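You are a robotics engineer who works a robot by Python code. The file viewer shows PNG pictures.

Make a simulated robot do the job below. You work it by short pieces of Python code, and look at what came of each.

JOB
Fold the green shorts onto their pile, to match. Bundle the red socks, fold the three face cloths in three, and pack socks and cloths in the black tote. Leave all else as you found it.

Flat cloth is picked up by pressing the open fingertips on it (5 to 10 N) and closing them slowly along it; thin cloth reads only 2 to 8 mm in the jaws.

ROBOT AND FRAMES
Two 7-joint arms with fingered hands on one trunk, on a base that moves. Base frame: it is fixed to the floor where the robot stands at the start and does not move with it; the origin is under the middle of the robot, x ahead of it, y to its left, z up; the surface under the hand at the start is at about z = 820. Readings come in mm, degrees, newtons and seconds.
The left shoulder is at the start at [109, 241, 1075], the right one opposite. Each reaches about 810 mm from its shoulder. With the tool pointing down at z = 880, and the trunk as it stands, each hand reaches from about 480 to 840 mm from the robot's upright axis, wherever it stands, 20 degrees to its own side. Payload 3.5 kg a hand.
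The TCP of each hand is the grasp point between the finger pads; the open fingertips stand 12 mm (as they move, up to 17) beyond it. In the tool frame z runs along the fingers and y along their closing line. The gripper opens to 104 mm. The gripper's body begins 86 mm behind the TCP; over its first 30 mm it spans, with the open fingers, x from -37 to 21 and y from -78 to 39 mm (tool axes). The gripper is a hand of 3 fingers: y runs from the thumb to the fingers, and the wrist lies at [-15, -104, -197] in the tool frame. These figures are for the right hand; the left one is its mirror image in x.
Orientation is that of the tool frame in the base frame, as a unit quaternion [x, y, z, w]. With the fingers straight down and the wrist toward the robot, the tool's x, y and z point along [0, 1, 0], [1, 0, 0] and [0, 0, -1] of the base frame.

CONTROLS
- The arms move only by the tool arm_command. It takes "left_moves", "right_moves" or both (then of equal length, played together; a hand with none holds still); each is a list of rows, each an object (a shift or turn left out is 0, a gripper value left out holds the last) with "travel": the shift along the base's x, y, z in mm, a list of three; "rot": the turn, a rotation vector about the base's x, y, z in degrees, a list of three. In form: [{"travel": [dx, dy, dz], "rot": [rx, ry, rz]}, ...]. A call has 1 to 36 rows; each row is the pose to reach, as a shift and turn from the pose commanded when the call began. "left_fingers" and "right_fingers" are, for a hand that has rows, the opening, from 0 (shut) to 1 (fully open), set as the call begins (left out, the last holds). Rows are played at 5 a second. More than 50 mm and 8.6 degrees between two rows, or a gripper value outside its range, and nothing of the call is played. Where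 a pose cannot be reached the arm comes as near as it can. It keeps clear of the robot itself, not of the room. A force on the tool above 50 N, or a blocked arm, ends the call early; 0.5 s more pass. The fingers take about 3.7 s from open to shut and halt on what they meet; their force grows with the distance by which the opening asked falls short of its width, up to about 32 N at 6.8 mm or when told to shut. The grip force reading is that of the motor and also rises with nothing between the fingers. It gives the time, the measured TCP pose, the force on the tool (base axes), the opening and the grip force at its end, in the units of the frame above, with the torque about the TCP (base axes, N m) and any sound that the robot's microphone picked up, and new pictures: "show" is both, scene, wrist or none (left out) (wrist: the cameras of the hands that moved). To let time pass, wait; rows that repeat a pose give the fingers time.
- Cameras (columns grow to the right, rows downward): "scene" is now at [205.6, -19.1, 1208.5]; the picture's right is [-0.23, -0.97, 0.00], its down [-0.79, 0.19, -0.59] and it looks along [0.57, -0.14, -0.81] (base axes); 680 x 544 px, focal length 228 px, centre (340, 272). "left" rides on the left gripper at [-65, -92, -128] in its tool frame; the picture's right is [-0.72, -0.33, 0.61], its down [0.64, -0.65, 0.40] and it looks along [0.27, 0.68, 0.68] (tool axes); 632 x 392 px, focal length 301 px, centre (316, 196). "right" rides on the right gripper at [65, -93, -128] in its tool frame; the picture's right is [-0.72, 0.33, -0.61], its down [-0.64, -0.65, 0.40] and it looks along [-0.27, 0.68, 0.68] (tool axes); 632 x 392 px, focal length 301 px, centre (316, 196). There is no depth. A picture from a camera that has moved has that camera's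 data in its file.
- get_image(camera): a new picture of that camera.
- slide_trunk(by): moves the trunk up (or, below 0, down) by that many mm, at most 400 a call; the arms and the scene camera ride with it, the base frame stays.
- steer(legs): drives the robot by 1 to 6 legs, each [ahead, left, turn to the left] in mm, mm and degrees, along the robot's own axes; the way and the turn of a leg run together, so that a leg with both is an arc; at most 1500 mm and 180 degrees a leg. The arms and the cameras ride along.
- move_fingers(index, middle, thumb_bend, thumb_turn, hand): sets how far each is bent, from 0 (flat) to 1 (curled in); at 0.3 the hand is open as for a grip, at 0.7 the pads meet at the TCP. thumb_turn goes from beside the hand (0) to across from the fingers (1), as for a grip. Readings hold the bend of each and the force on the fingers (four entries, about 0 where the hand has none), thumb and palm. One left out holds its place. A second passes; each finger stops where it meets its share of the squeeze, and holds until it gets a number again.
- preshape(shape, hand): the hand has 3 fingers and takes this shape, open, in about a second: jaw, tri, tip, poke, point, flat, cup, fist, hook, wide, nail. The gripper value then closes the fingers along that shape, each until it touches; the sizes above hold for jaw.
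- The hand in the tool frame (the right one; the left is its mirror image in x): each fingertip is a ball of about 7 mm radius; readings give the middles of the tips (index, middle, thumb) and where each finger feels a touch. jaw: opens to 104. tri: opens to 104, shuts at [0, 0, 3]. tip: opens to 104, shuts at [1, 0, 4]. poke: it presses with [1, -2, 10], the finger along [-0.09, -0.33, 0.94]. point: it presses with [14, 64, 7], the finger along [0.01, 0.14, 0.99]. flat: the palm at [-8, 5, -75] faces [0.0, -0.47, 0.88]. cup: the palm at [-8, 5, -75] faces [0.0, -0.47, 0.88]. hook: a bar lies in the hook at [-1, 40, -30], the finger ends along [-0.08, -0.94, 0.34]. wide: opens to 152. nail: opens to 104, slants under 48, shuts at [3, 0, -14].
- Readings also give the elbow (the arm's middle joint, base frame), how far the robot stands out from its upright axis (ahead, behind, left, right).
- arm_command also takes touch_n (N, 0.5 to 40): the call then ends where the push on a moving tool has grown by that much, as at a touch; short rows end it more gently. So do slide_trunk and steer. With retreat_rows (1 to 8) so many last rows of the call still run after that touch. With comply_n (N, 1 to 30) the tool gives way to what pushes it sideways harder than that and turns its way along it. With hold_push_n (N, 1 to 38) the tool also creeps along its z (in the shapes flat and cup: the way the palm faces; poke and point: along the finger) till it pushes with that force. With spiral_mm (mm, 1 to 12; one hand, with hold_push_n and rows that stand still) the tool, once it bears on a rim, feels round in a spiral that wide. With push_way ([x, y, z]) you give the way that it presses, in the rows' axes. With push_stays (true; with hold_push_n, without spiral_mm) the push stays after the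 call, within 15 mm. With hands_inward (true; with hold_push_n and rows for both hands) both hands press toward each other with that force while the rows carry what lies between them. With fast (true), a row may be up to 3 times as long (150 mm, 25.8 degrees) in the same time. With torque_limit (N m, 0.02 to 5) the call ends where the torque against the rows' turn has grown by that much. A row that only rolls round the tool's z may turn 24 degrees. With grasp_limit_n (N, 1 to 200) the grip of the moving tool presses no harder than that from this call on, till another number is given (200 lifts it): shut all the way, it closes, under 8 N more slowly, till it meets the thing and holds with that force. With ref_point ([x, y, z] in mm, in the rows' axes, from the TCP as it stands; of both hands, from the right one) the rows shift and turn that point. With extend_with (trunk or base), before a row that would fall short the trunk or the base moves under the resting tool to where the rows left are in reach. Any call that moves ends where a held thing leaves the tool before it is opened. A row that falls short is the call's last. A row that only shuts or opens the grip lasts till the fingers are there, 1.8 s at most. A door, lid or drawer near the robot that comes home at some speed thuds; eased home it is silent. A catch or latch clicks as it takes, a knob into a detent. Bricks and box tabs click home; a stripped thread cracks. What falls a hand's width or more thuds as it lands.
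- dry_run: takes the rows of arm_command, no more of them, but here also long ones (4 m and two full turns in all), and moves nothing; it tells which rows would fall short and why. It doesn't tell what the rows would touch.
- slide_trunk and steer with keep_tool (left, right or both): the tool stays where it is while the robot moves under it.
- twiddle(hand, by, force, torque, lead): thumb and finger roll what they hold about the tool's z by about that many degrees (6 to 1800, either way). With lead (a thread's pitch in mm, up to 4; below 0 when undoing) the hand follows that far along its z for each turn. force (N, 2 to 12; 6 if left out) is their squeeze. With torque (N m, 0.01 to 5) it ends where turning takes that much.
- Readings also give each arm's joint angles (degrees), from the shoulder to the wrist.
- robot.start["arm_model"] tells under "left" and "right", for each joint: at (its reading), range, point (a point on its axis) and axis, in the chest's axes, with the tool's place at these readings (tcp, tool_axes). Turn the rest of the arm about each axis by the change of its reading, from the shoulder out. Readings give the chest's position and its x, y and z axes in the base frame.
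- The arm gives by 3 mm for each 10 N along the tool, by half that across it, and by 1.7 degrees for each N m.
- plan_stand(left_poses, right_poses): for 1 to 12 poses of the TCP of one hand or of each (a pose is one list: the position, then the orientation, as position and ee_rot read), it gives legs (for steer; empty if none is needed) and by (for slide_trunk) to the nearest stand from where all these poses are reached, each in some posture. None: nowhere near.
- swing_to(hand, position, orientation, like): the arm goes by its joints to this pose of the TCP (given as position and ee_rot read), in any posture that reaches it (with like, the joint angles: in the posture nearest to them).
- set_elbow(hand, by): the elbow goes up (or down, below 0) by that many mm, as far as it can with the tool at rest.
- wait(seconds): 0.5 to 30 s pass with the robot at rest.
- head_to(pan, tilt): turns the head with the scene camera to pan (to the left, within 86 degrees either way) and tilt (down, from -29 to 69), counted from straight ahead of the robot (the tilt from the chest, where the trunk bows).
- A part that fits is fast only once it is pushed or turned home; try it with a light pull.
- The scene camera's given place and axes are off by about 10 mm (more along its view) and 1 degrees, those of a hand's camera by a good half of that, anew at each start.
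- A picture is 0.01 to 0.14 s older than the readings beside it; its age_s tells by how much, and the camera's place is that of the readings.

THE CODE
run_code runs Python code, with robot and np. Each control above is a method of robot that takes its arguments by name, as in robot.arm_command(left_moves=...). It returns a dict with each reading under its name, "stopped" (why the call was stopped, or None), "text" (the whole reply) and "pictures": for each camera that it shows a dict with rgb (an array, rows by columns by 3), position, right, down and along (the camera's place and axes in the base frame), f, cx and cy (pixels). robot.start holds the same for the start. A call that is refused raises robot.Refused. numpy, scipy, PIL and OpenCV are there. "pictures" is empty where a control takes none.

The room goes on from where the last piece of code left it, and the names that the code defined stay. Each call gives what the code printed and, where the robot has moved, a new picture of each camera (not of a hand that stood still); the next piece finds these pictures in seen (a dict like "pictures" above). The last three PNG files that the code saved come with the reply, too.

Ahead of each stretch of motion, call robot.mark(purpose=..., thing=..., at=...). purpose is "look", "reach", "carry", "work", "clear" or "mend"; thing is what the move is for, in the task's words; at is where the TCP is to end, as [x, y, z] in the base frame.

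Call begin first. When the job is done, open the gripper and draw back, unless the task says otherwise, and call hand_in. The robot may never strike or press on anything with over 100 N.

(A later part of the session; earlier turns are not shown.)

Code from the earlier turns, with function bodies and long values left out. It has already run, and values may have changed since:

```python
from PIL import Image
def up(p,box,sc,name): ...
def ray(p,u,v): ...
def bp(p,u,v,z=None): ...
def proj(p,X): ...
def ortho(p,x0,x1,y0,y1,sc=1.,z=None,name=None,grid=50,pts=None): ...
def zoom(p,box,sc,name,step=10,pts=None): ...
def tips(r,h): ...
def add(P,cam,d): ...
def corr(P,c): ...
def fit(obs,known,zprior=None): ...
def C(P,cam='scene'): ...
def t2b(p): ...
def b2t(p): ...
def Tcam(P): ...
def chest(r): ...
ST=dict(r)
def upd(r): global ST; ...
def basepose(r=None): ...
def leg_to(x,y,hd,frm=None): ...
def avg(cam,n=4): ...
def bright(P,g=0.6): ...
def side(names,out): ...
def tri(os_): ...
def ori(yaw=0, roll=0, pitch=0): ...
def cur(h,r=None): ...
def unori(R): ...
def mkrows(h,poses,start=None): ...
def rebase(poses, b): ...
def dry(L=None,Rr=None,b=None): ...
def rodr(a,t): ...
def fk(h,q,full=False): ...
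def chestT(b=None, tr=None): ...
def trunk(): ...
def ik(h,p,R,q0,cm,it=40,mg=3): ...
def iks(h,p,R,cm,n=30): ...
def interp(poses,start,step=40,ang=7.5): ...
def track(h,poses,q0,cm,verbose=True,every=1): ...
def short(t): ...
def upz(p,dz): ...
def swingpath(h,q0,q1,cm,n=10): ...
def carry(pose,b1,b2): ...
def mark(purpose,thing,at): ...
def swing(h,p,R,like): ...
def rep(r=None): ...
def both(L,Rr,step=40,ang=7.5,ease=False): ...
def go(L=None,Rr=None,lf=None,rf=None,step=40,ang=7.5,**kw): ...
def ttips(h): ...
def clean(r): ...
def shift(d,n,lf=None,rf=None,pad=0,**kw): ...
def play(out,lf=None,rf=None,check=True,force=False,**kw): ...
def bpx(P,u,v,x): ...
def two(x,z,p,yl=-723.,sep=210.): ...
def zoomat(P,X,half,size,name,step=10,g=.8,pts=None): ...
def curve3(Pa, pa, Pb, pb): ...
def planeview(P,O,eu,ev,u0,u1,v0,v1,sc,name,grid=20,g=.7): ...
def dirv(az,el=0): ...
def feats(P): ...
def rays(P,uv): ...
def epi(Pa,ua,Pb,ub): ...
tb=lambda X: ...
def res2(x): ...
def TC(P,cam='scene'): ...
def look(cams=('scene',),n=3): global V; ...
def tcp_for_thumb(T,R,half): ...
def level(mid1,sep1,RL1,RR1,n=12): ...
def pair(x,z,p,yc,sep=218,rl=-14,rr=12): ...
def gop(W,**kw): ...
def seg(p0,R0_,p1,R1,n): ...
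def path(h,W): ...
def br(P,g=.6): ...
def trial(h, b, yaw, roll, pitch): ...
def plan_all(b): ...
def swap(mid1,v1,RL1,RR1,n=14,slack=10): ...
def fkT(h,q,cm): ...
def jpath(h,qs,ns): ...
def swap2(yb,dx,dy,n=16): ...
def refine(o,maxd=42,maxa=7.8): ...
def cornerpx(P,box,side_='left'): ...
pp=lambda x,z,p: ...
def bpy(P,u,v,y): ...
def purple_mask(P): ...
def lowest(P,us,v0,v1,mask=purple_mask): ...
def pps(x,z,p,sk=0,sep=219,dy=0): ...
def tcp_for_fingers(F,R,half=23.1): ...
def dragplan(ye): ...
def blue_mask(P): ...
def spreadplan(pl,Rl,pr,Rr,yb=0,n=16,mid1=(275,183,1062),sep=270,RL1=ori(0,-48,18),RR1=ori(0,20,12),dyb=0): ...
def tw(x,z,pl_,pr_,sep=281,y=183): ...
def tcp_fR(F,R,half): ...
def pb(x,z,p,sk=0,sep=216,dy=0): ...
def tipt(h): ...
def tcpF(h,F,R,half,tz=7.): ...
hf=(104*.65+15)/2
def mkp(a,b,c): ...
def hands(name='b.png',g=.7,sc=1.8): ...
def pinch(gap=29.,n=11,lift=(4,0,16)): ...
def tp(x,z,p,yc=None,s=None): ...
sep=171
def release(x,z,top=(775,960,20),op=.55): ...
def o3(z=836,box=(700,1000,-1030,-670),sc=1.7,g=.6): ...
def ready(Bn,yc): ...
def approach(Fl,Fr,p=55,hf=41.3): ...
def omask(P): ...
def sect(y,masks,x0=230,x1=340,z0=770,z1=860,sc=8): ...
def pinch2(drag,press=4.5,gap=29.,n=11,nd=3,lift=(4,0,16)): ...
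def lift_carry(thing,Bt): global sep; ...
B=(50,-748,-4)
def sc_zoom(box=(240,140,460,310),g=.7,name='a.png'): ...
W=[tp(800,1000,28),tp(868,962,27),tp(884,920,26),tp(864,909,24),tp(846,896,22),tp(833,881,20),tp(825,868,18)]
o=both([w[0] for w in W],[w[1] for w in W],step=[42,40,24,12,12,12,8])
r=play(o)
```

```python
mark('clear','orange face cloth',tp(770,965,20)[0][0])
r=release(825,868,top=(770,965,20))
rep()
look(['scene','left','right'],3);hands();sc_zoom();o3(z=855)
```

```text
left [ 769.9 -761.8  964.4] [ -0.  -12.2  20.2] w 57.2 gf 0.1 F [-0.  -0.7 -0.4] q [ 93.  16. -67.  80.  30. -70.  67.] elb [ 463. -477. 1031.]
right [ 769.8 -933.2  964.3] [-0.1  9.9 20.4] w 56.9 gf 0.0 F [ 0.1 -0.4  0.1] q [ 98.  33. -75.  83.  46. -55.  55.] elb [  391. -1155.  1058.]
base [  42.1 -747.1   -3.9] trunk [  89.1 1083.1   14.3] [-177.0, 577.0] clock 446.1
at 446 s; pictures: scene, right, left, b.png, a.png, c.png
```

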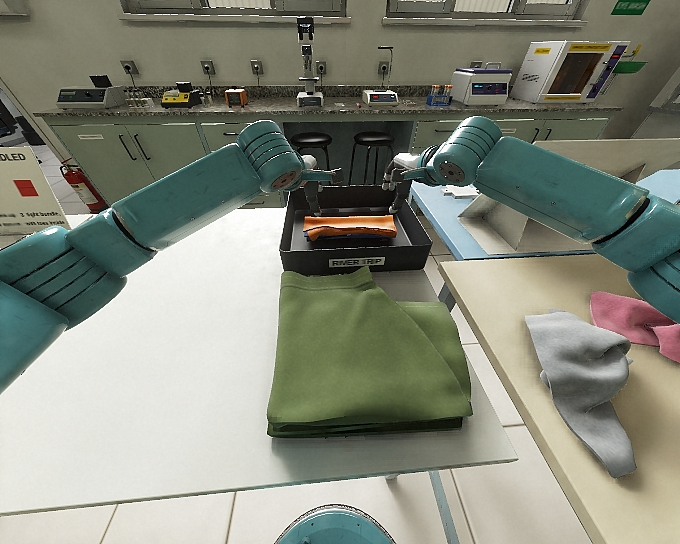

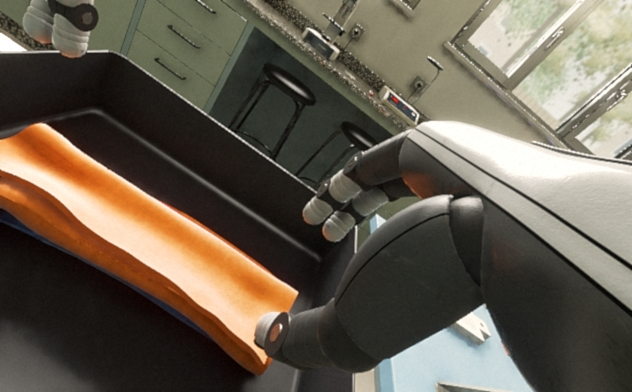

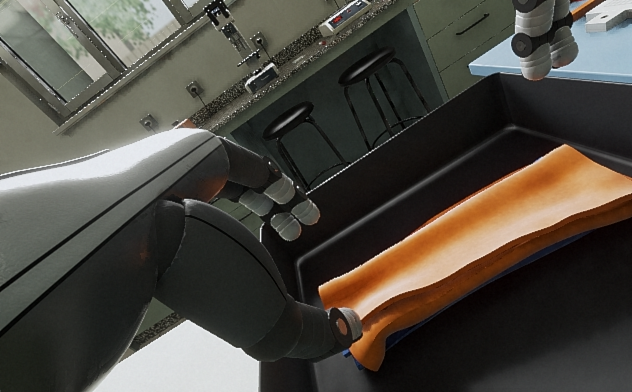

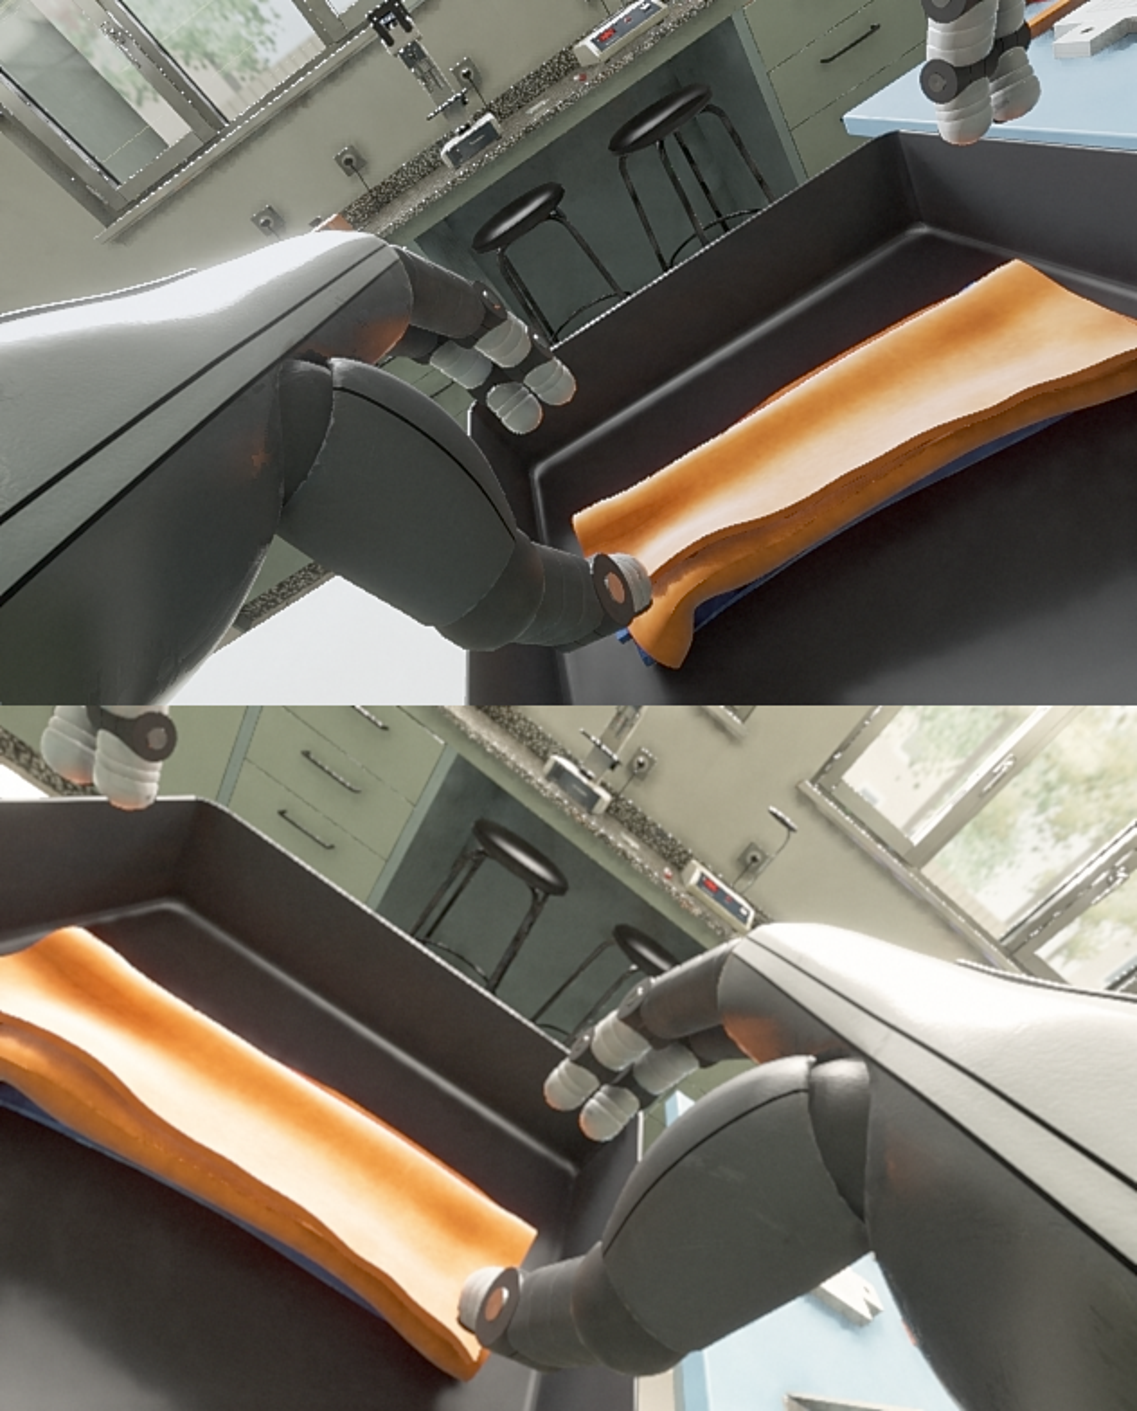

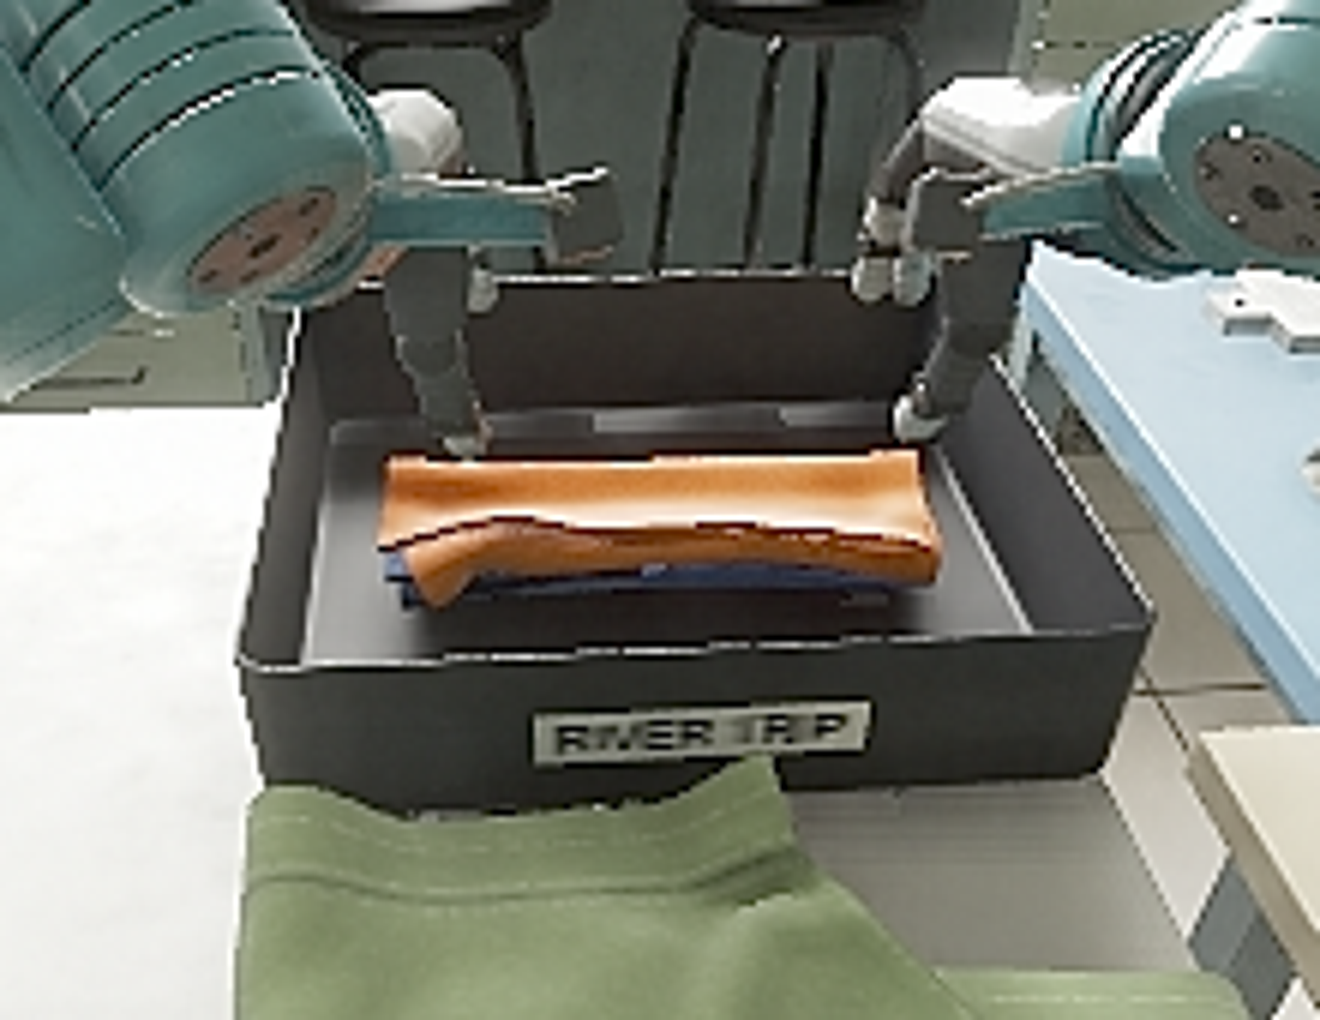

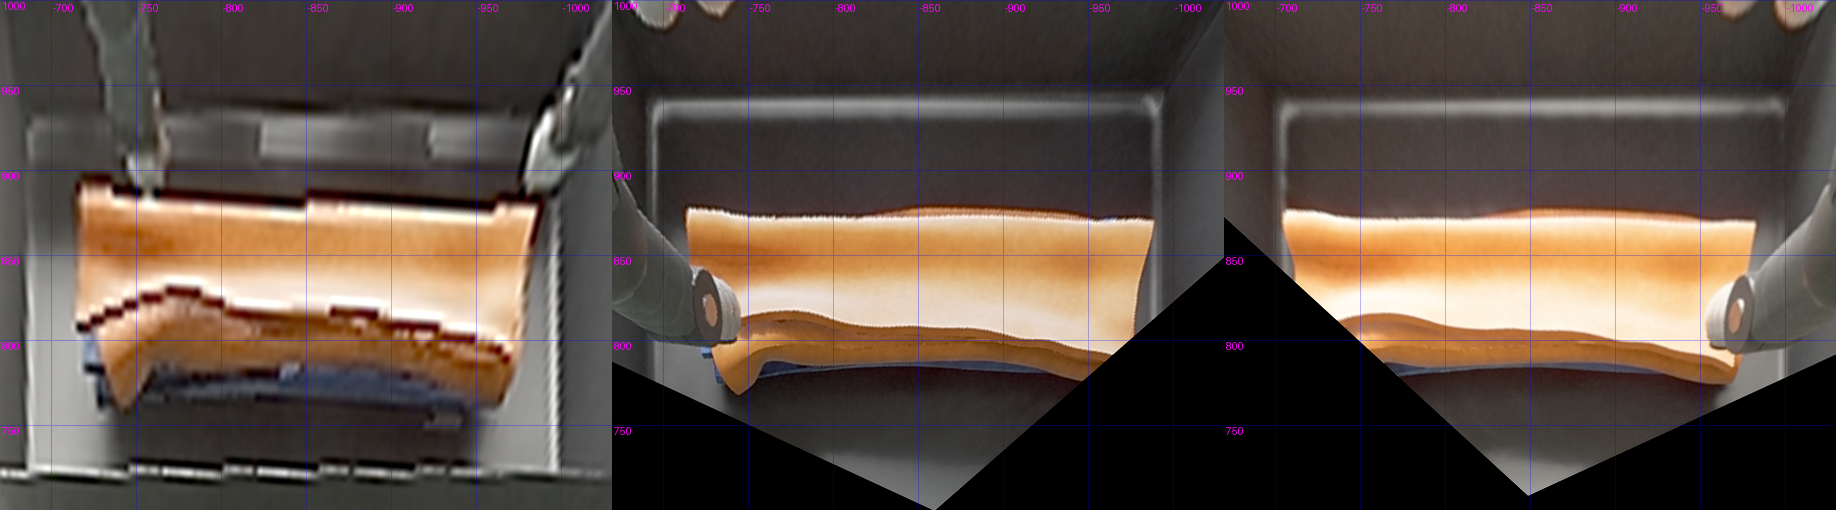

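```python
B3=(-222,-155,0)
rl_,rr_=ready(B3,-154)
o=both([rl_],[rr_],step=42)
mark('reach','purple face cloth',(288,-66,816))
r=play(o,lf=.65,rf=.65);rep()
assert not r['stopped'] and b2t(ST['right_elbow'])[2]>975
r=upd(robot.steer(legs=[leg_to(*B3)]));print(clean(r));rep()
look(['scene','left','right'],3);hands()
o3(z=834,box=(220,420,-320,20),sc=1.8,g=.8)
```

```text
left [ 602.3 -696.7  963. ] [ -3.9 -11.9  33. ] w 65.9 gf 0.0 F [ 0.2 -0.7 -0.5] q [ 83.  40. -70. 136.  13. -87.  83.] elb [ 412. -357.  995.]
right [ 590.2 -872.2  962.6] [-3.7 10.  32.9] w 66.2 gf 0.0 F [ 0.2 -0.4  0.8] q [ 90.  40. -78. 135.  14. -89.  88.] elb [  366. -1183.  1022.]
base [  42.1 -747.1   -3.9] trunk [  89.4 1082.3   14.3] [-177.0, 577.0] clock 447.7
[]
left [327.8 -65.3 962.8] [  0.3 -11.8  32.9] w 65.9 gf 0.0 F [ 0.5 -0.1 -0.4] q [ 83.  40. -70. 136.  13. -87.  83.] elb [112. 258. 995.]
right [ 329.1 -240.8  962.4] [ 0.8  9.9 32.7] w 66.2 gf 0.0 F [ 0.1 -0.5  0.9] q [ 90.  40. -78. 135.  15. -89.  88.] elb [ 129. -568. 1022.]
base [-229.  -156.4    0.5] trunk [  91.3 1082.3   14.3] [-176.0, 578.0] clock 451.4
at 451 s; pictures: scene, right, left, b.png, c.png
```

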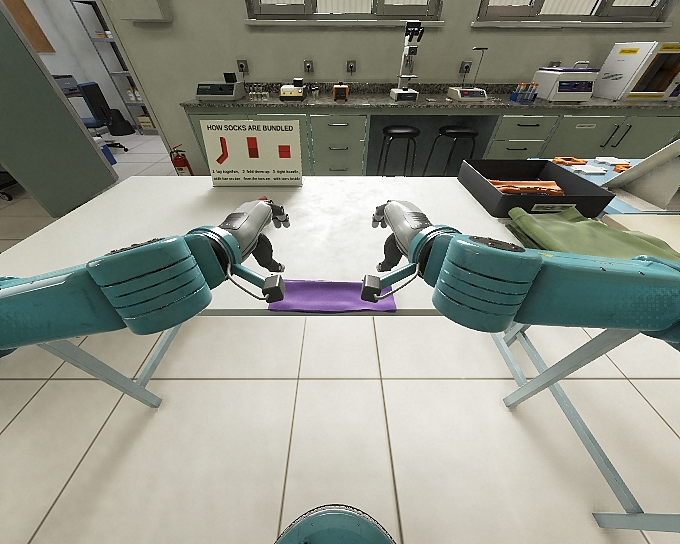

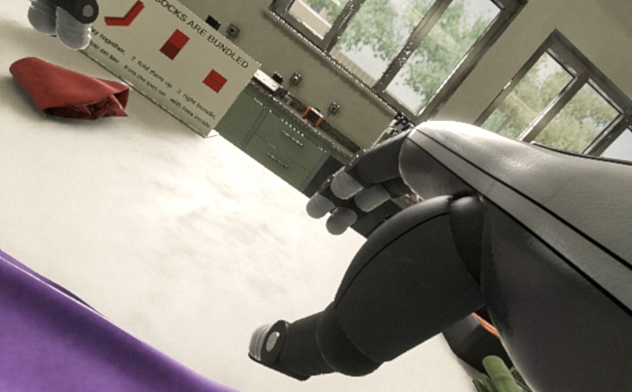

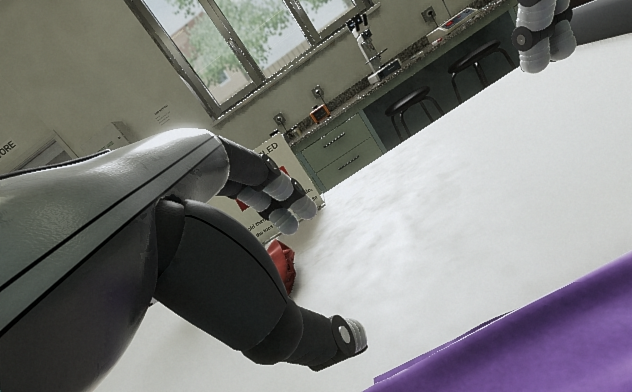

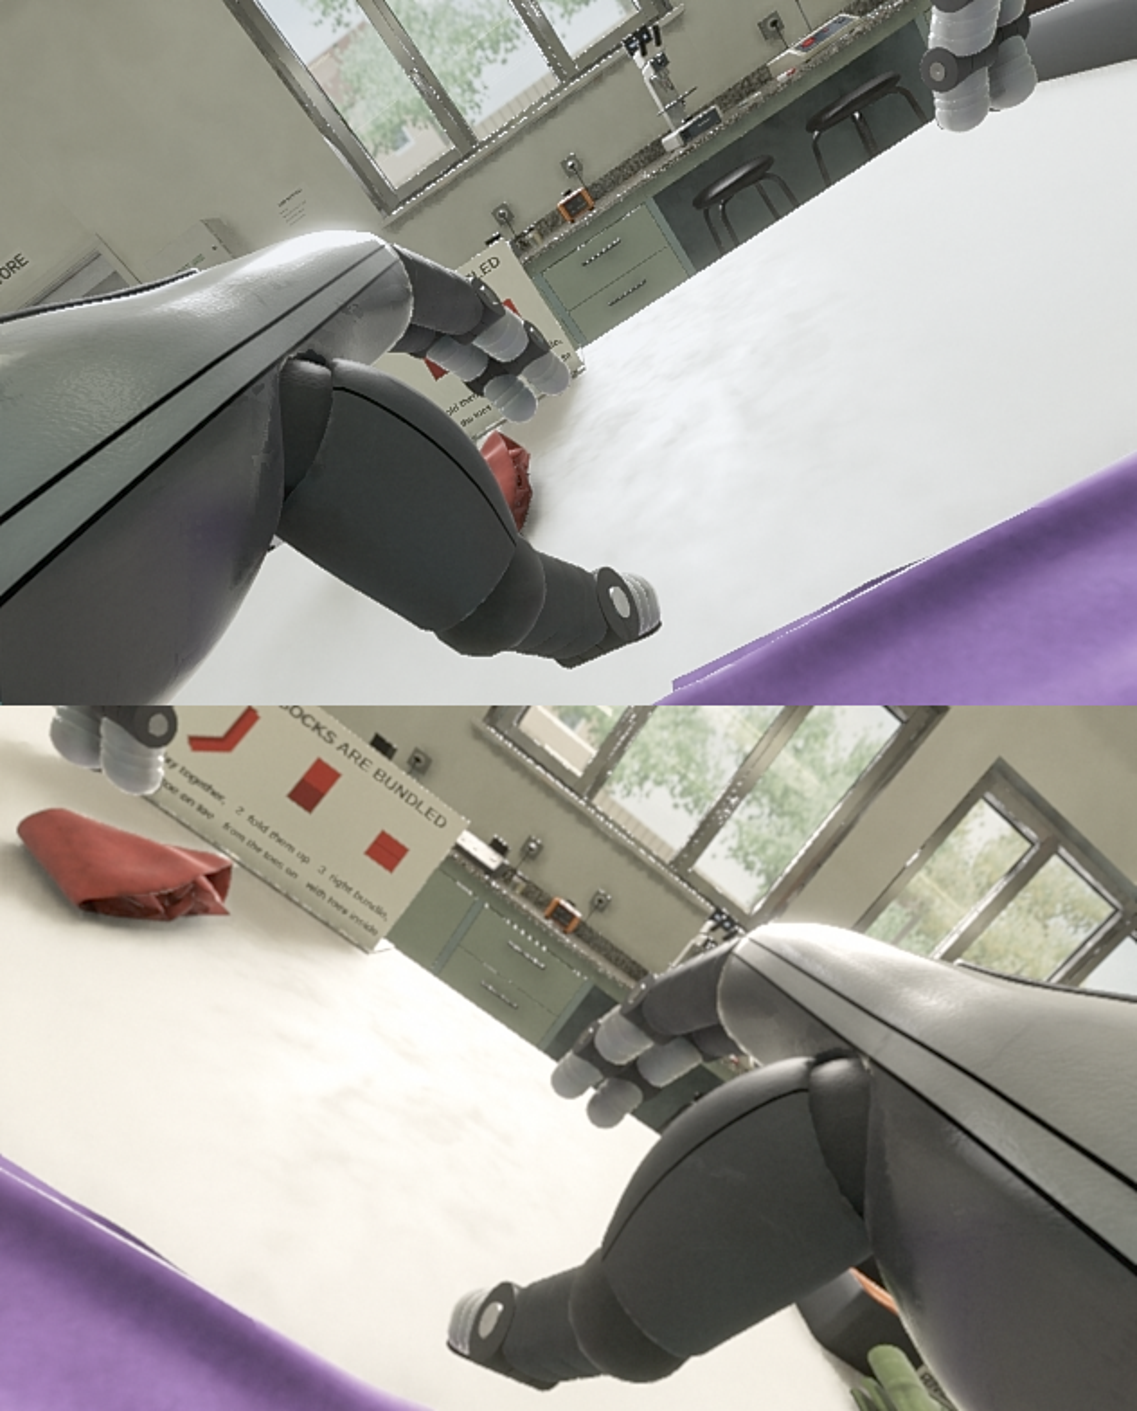

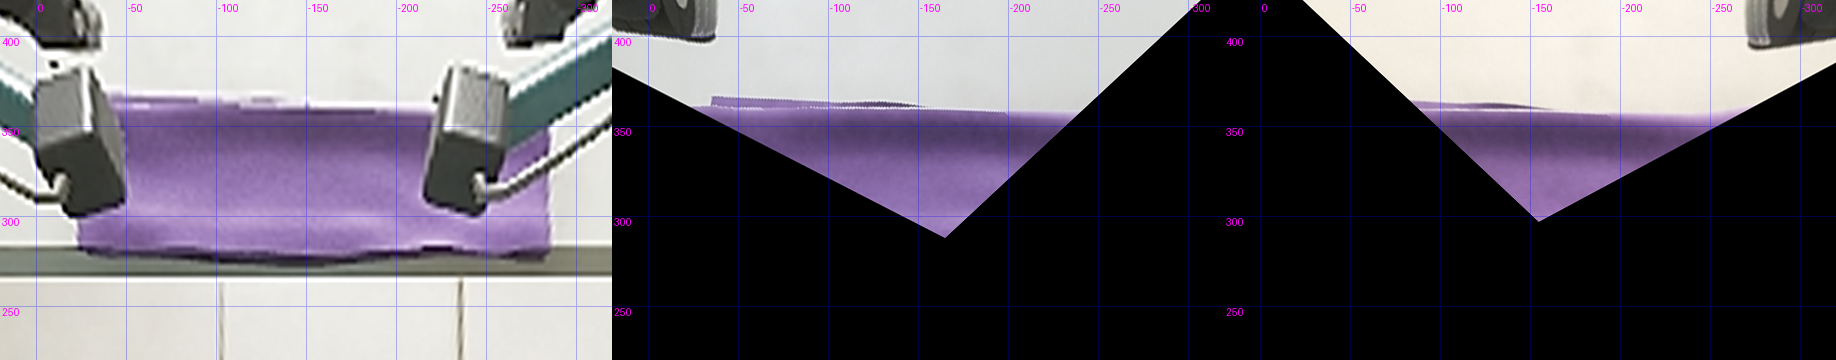

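```python
o=approach((318,-67,842),(319,-243,842),p=48)
for (p,R_) in o['right']: print(p,p-hf*R_.as_matrix()[:,1]+3*R_.as_matrix()[:,2])
mark('reach','purple face cloth',o['left'][-1][0])
r=play(o);rep();print(ttips('left'),ttips('right'))
look(['scene','left','right'],2);hands()
```

```text
[ 320.1 -240.9  939.7] [ 286.4 -240.8  915.6]
[ 311.1 -241.1  917. ] [ 276.9 -240.7  893.6]
[ 302.1 -241.2  894.2] [ 267.4 -240.7  871.6]
[ 291.1 -241.2  874.2] [ 258.8 -240.7  848.4]
[ 280.1 -241.2  854.2] [ 250.4 -240.7  825.4]
[ 280.6 -241.2  841.2] [ 252.7 -240.7  810.7]
[ 281.1 -241.2  828.2] [ 255.1 -240.7  796. ]
[ 284.6 -241.2  821.2] [ 258.9 -240.7  788.8]
[ 288.1 -241.2  814.2] [ 262.7 -240.7  781.6]
left [287.6 -68.8 814.3] [  0.1 -12.   48. ] w 65.9 gf 0.0 F [ 0.   0.  -0.1] q [ 58.  42. -92. 128. -43. -78. 100.] elb [ 48. 263. 901.]
right [ 288.5 -241.4  814. ] [-0.4 10.2 47.7] w 66.2 gf 0.0 F [-0.1 -0.7  0.5] q [  68.   39. -102.  128.  -40.  -88.  104.] elb [  84. -564.  923.]
base [-229.3 -155.9    0.5] trunk [  91.3 1082.7   14.3] [-176.0, 578.0] clock 454.2
[[316.9 -75.7 842.8]
 [320.  -59.3 840.3]
 [261.1 -68.9 781.6]] [[ 316.7 -235.2  841.6]
 [ 320.5 -252.8  840.4]
 [ 262.8 -240.4  781.8]]
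at 454 s; pictures: scene, right, left, b.png
```

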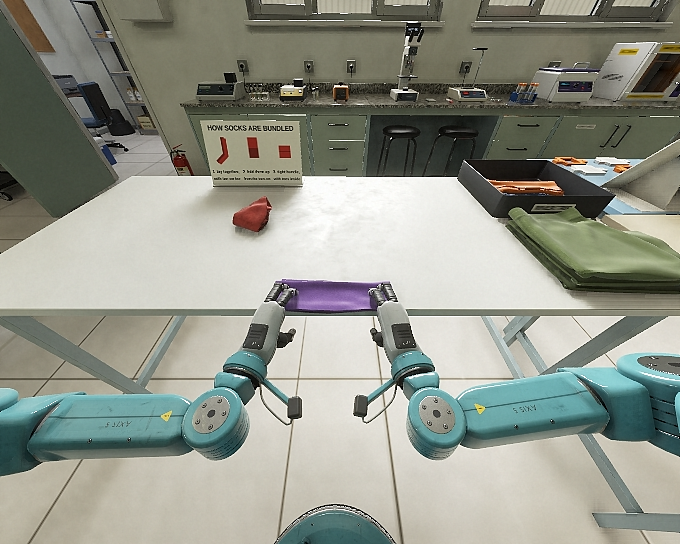

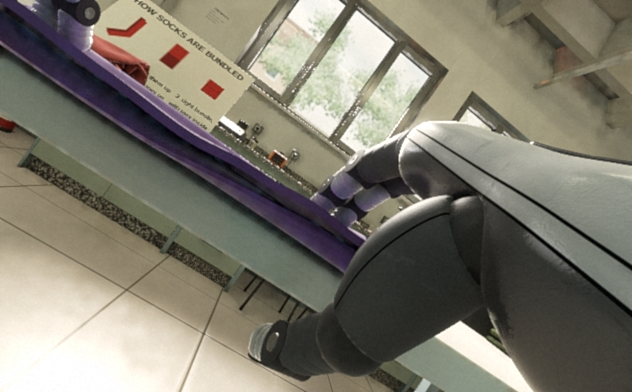

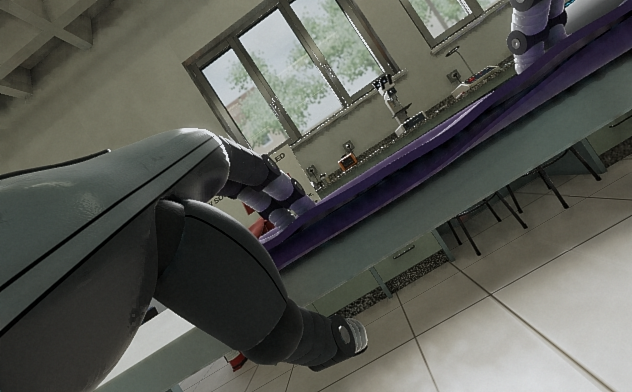

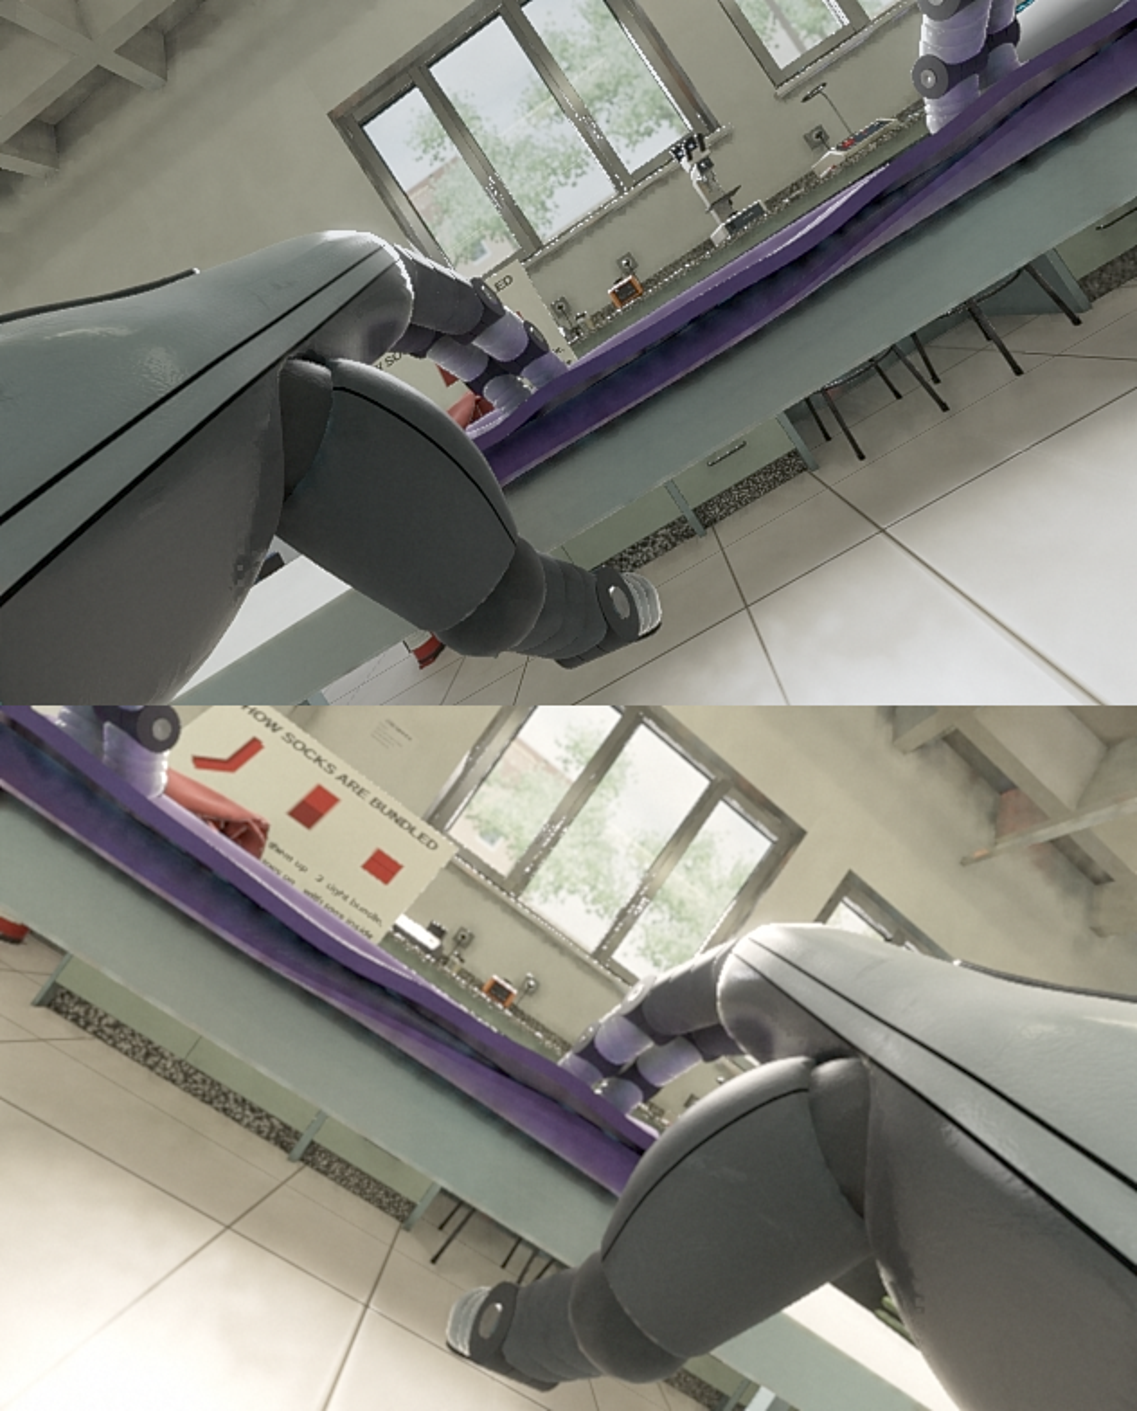

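```python
pl,Rl=cur('left');pr,Rr_=cur('right')
L=path('left',[(pl+[0,0,-4],Rl,2),(pl+[-20,0,-4],Rl,3)])
R=path('right',[(pr+[0,0,-4],Rr_,2),(pr+[-20,0,-4],Rr_,3)])
mark('reach','purple face cloth',L[-1][0])
r=play({'left':L,'right':R})
rep();print(ttips('left'),ttips('right'))
look(['scene','left','right'],2)
hands();ortho(bright(V['scene'],.8),200,420,-320,20,3,z=834,name='c.png');
```

```text
left [266.9 -68.9 811. ] [  0.1 -12.   48. ] w 66.6 gf 0.0 F [ 0.7 -0.9  0.5] q [ 56.  42. -93. 130. -46. -80. 100.] elb [ 38. 264. 894.]
right [ 268.1 -241.8  810.9] [-0.4 10.3 47.7] w 67.3 gf 0.1 F [ 0.4 -0.4  1.2] q [  65.   39. -103.  130.  -43.  -90.  103.] elb [  76. -564.  914.]
base [-229.3 -156.     0.5] trunk [  91.1 1082.7   14.3] [-176.0, 578.0] clock 455.7
[[296.2 -75.8 839.5]
 [299.3 -59.4 837. ]
 [240.4 -69.  778.3]] [[ 298.3 -235.6  839.5]
 [ 300.2 -253.2  837.4]
 [ 242.5 -240.8  778.7]]
at 456 s; pictures: scene, right, left, b.png, c.png
```

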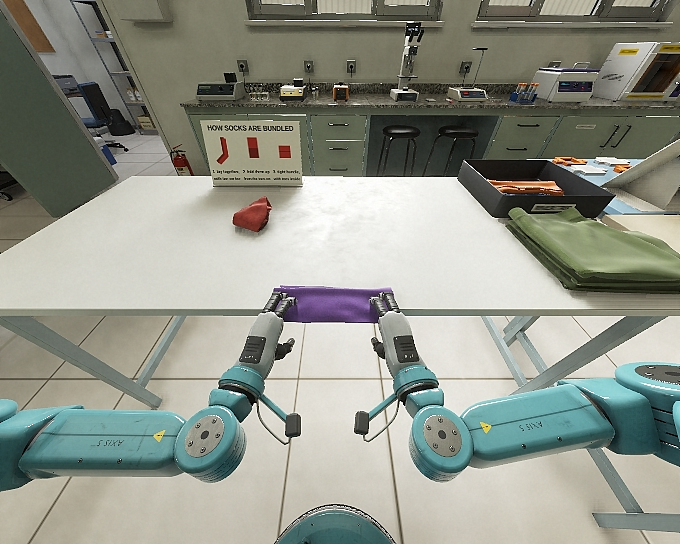

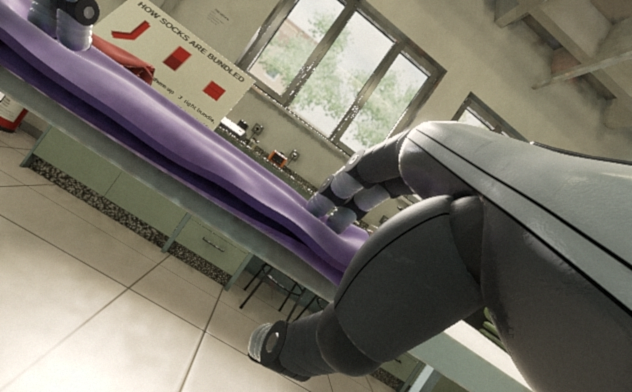

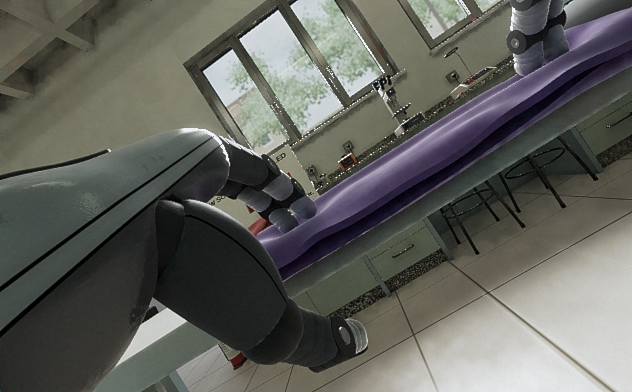

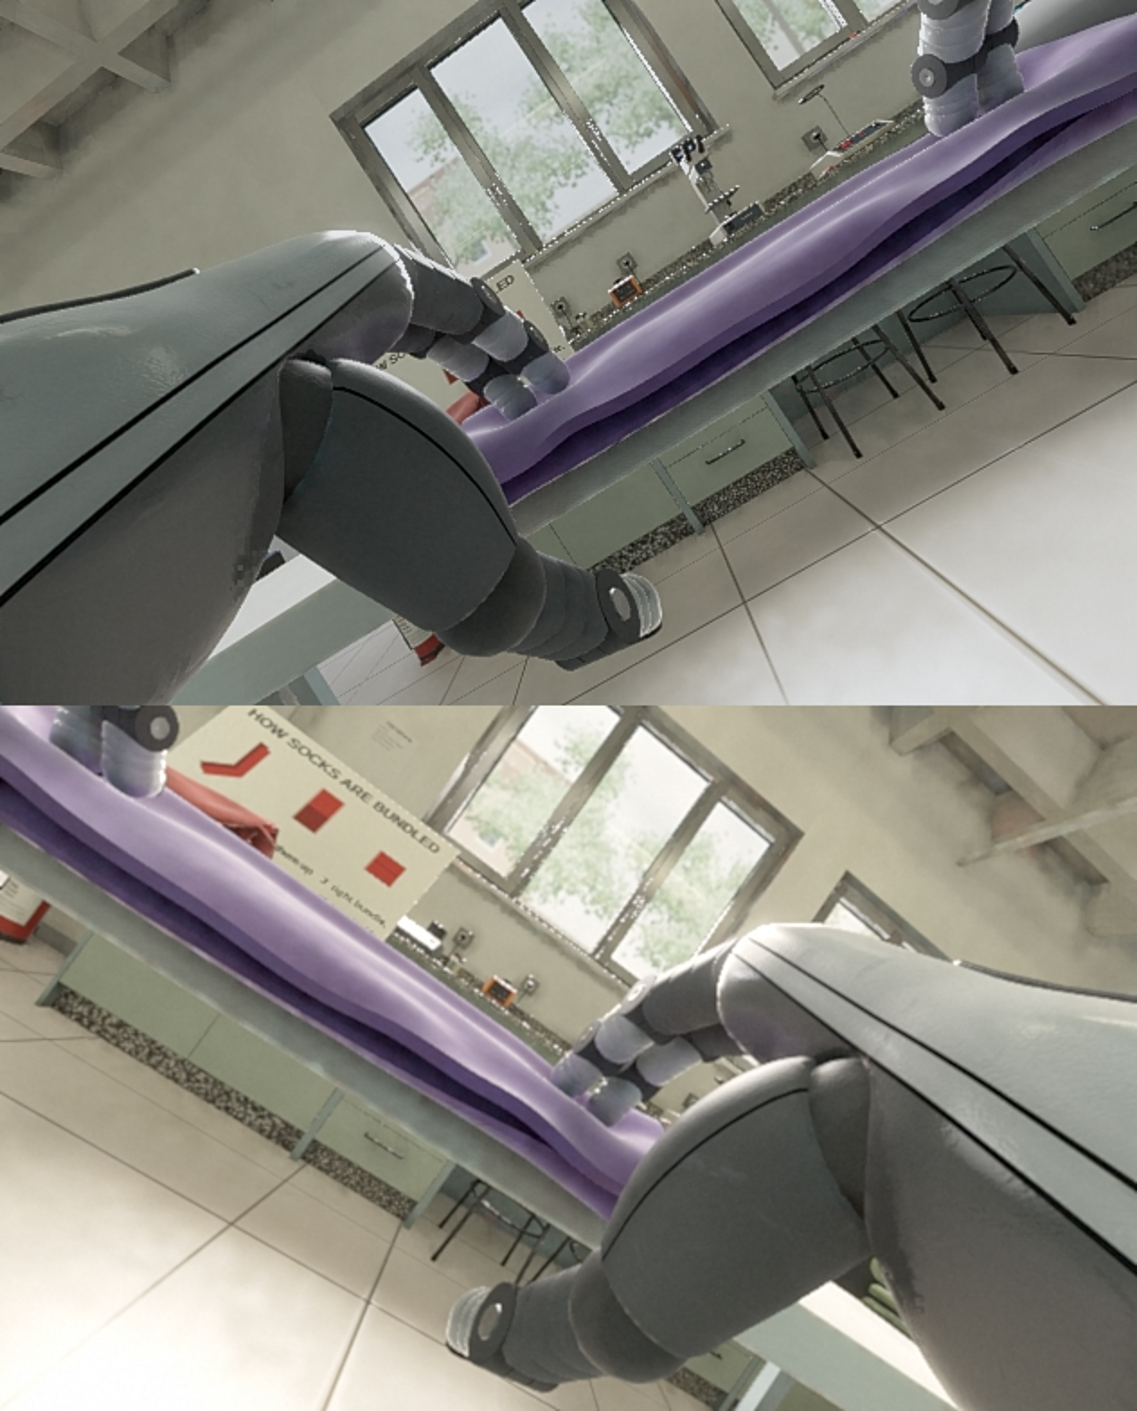

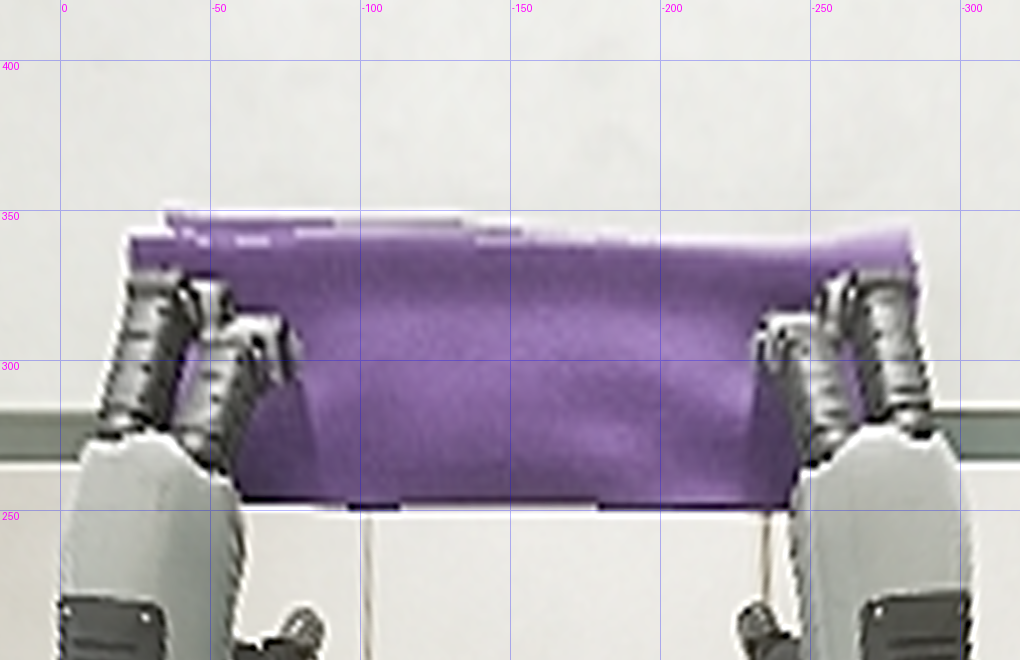

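```python
def pmask(P):
    a=P['rgb'].astype(float);return (a[...,2]>1.18*a[...,1]+2)&(a[...,0]>1.03*a[...,1])
Image.fromarray(np.hstack([sect(-95,pmask),sect(-215,pmask)])).save('c.png')
```

```text
at 456 s; pictures: c.png
```

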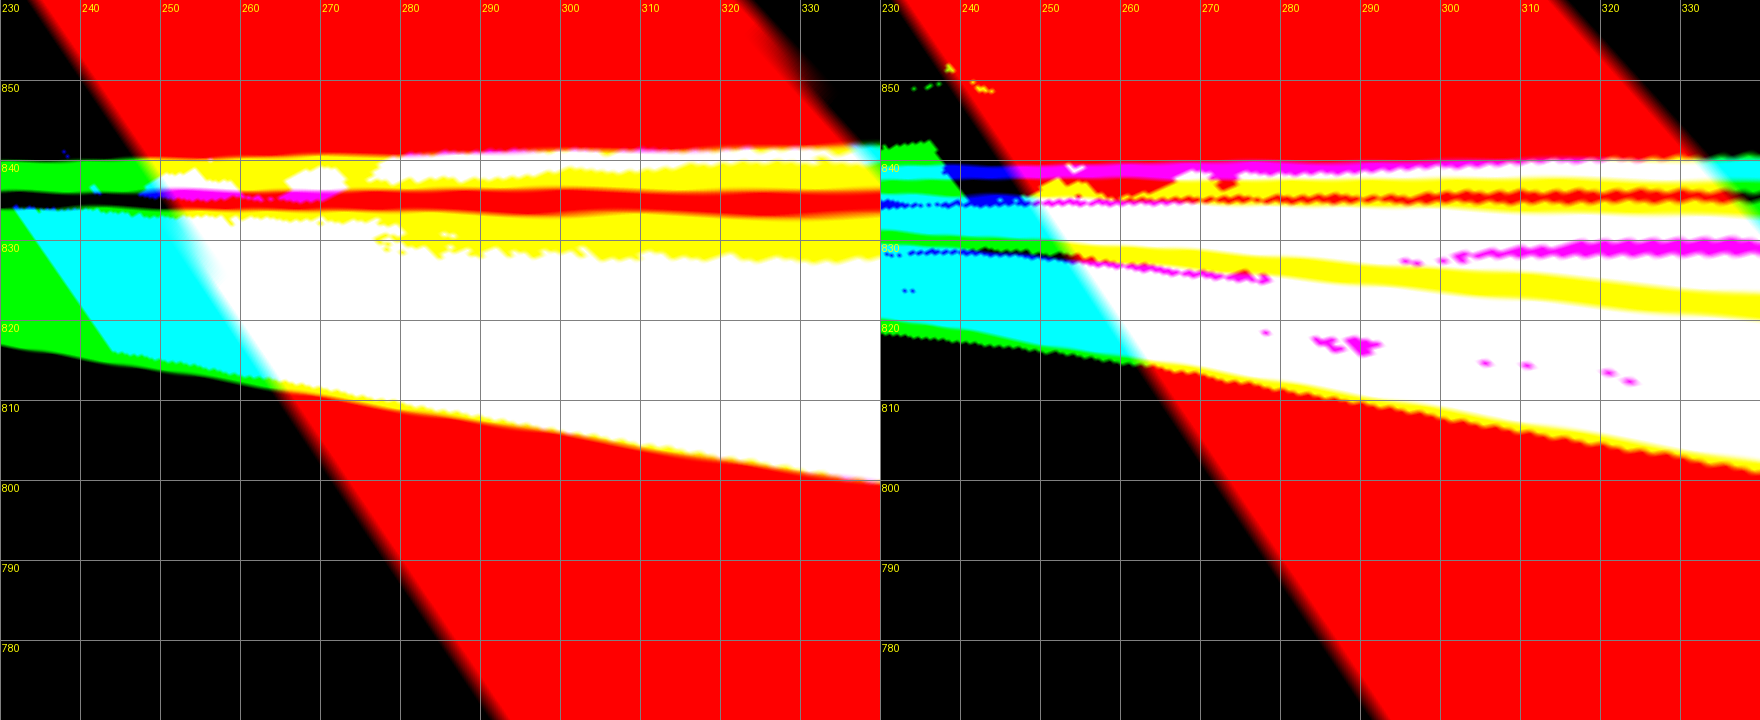

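```python
mark('reach','purple face cloth',cur('left')[0]+[20,0,20])
r=pinch()
rep();print(ttips('left'),ttips('right'))
look(['scene','left','right'],2);hands()
```

```text
left [289.7 -69.1 848.5] [  0.1 -12.   48. ] w 0.0 gf 32.0 F [ 0.3 -0.2 -0.3] q [ 61.  42. -89. 133. -38. -80.  96.] elb [ 56. 265. 912.]
right [ 290.7 -241.4  848. ] [-0.3 10.3 48.1] w 0.0 gf 31.8 F [ 0.2 -0.7  0. ] q [ 70.  40. -99. 133. -36. -89. 100.] elb [  89. -567.  934.]
base [-229.3 -156.     0.5] trunk [  91.3 1082.2   14.3] [-176.0, 578.0] clock 459.3
[[292.6 -75.6 848.7]
 [294.5 -57.3 846.5]
 [284.1 -69.9 836.6]] [[ 296.3 -233.8  849.1]
 [ 297.5 -246.5  848.7]
 [ 285.7 -238.3  837. ]]
at 459 s; pictures: scene, right, left, b.png
```

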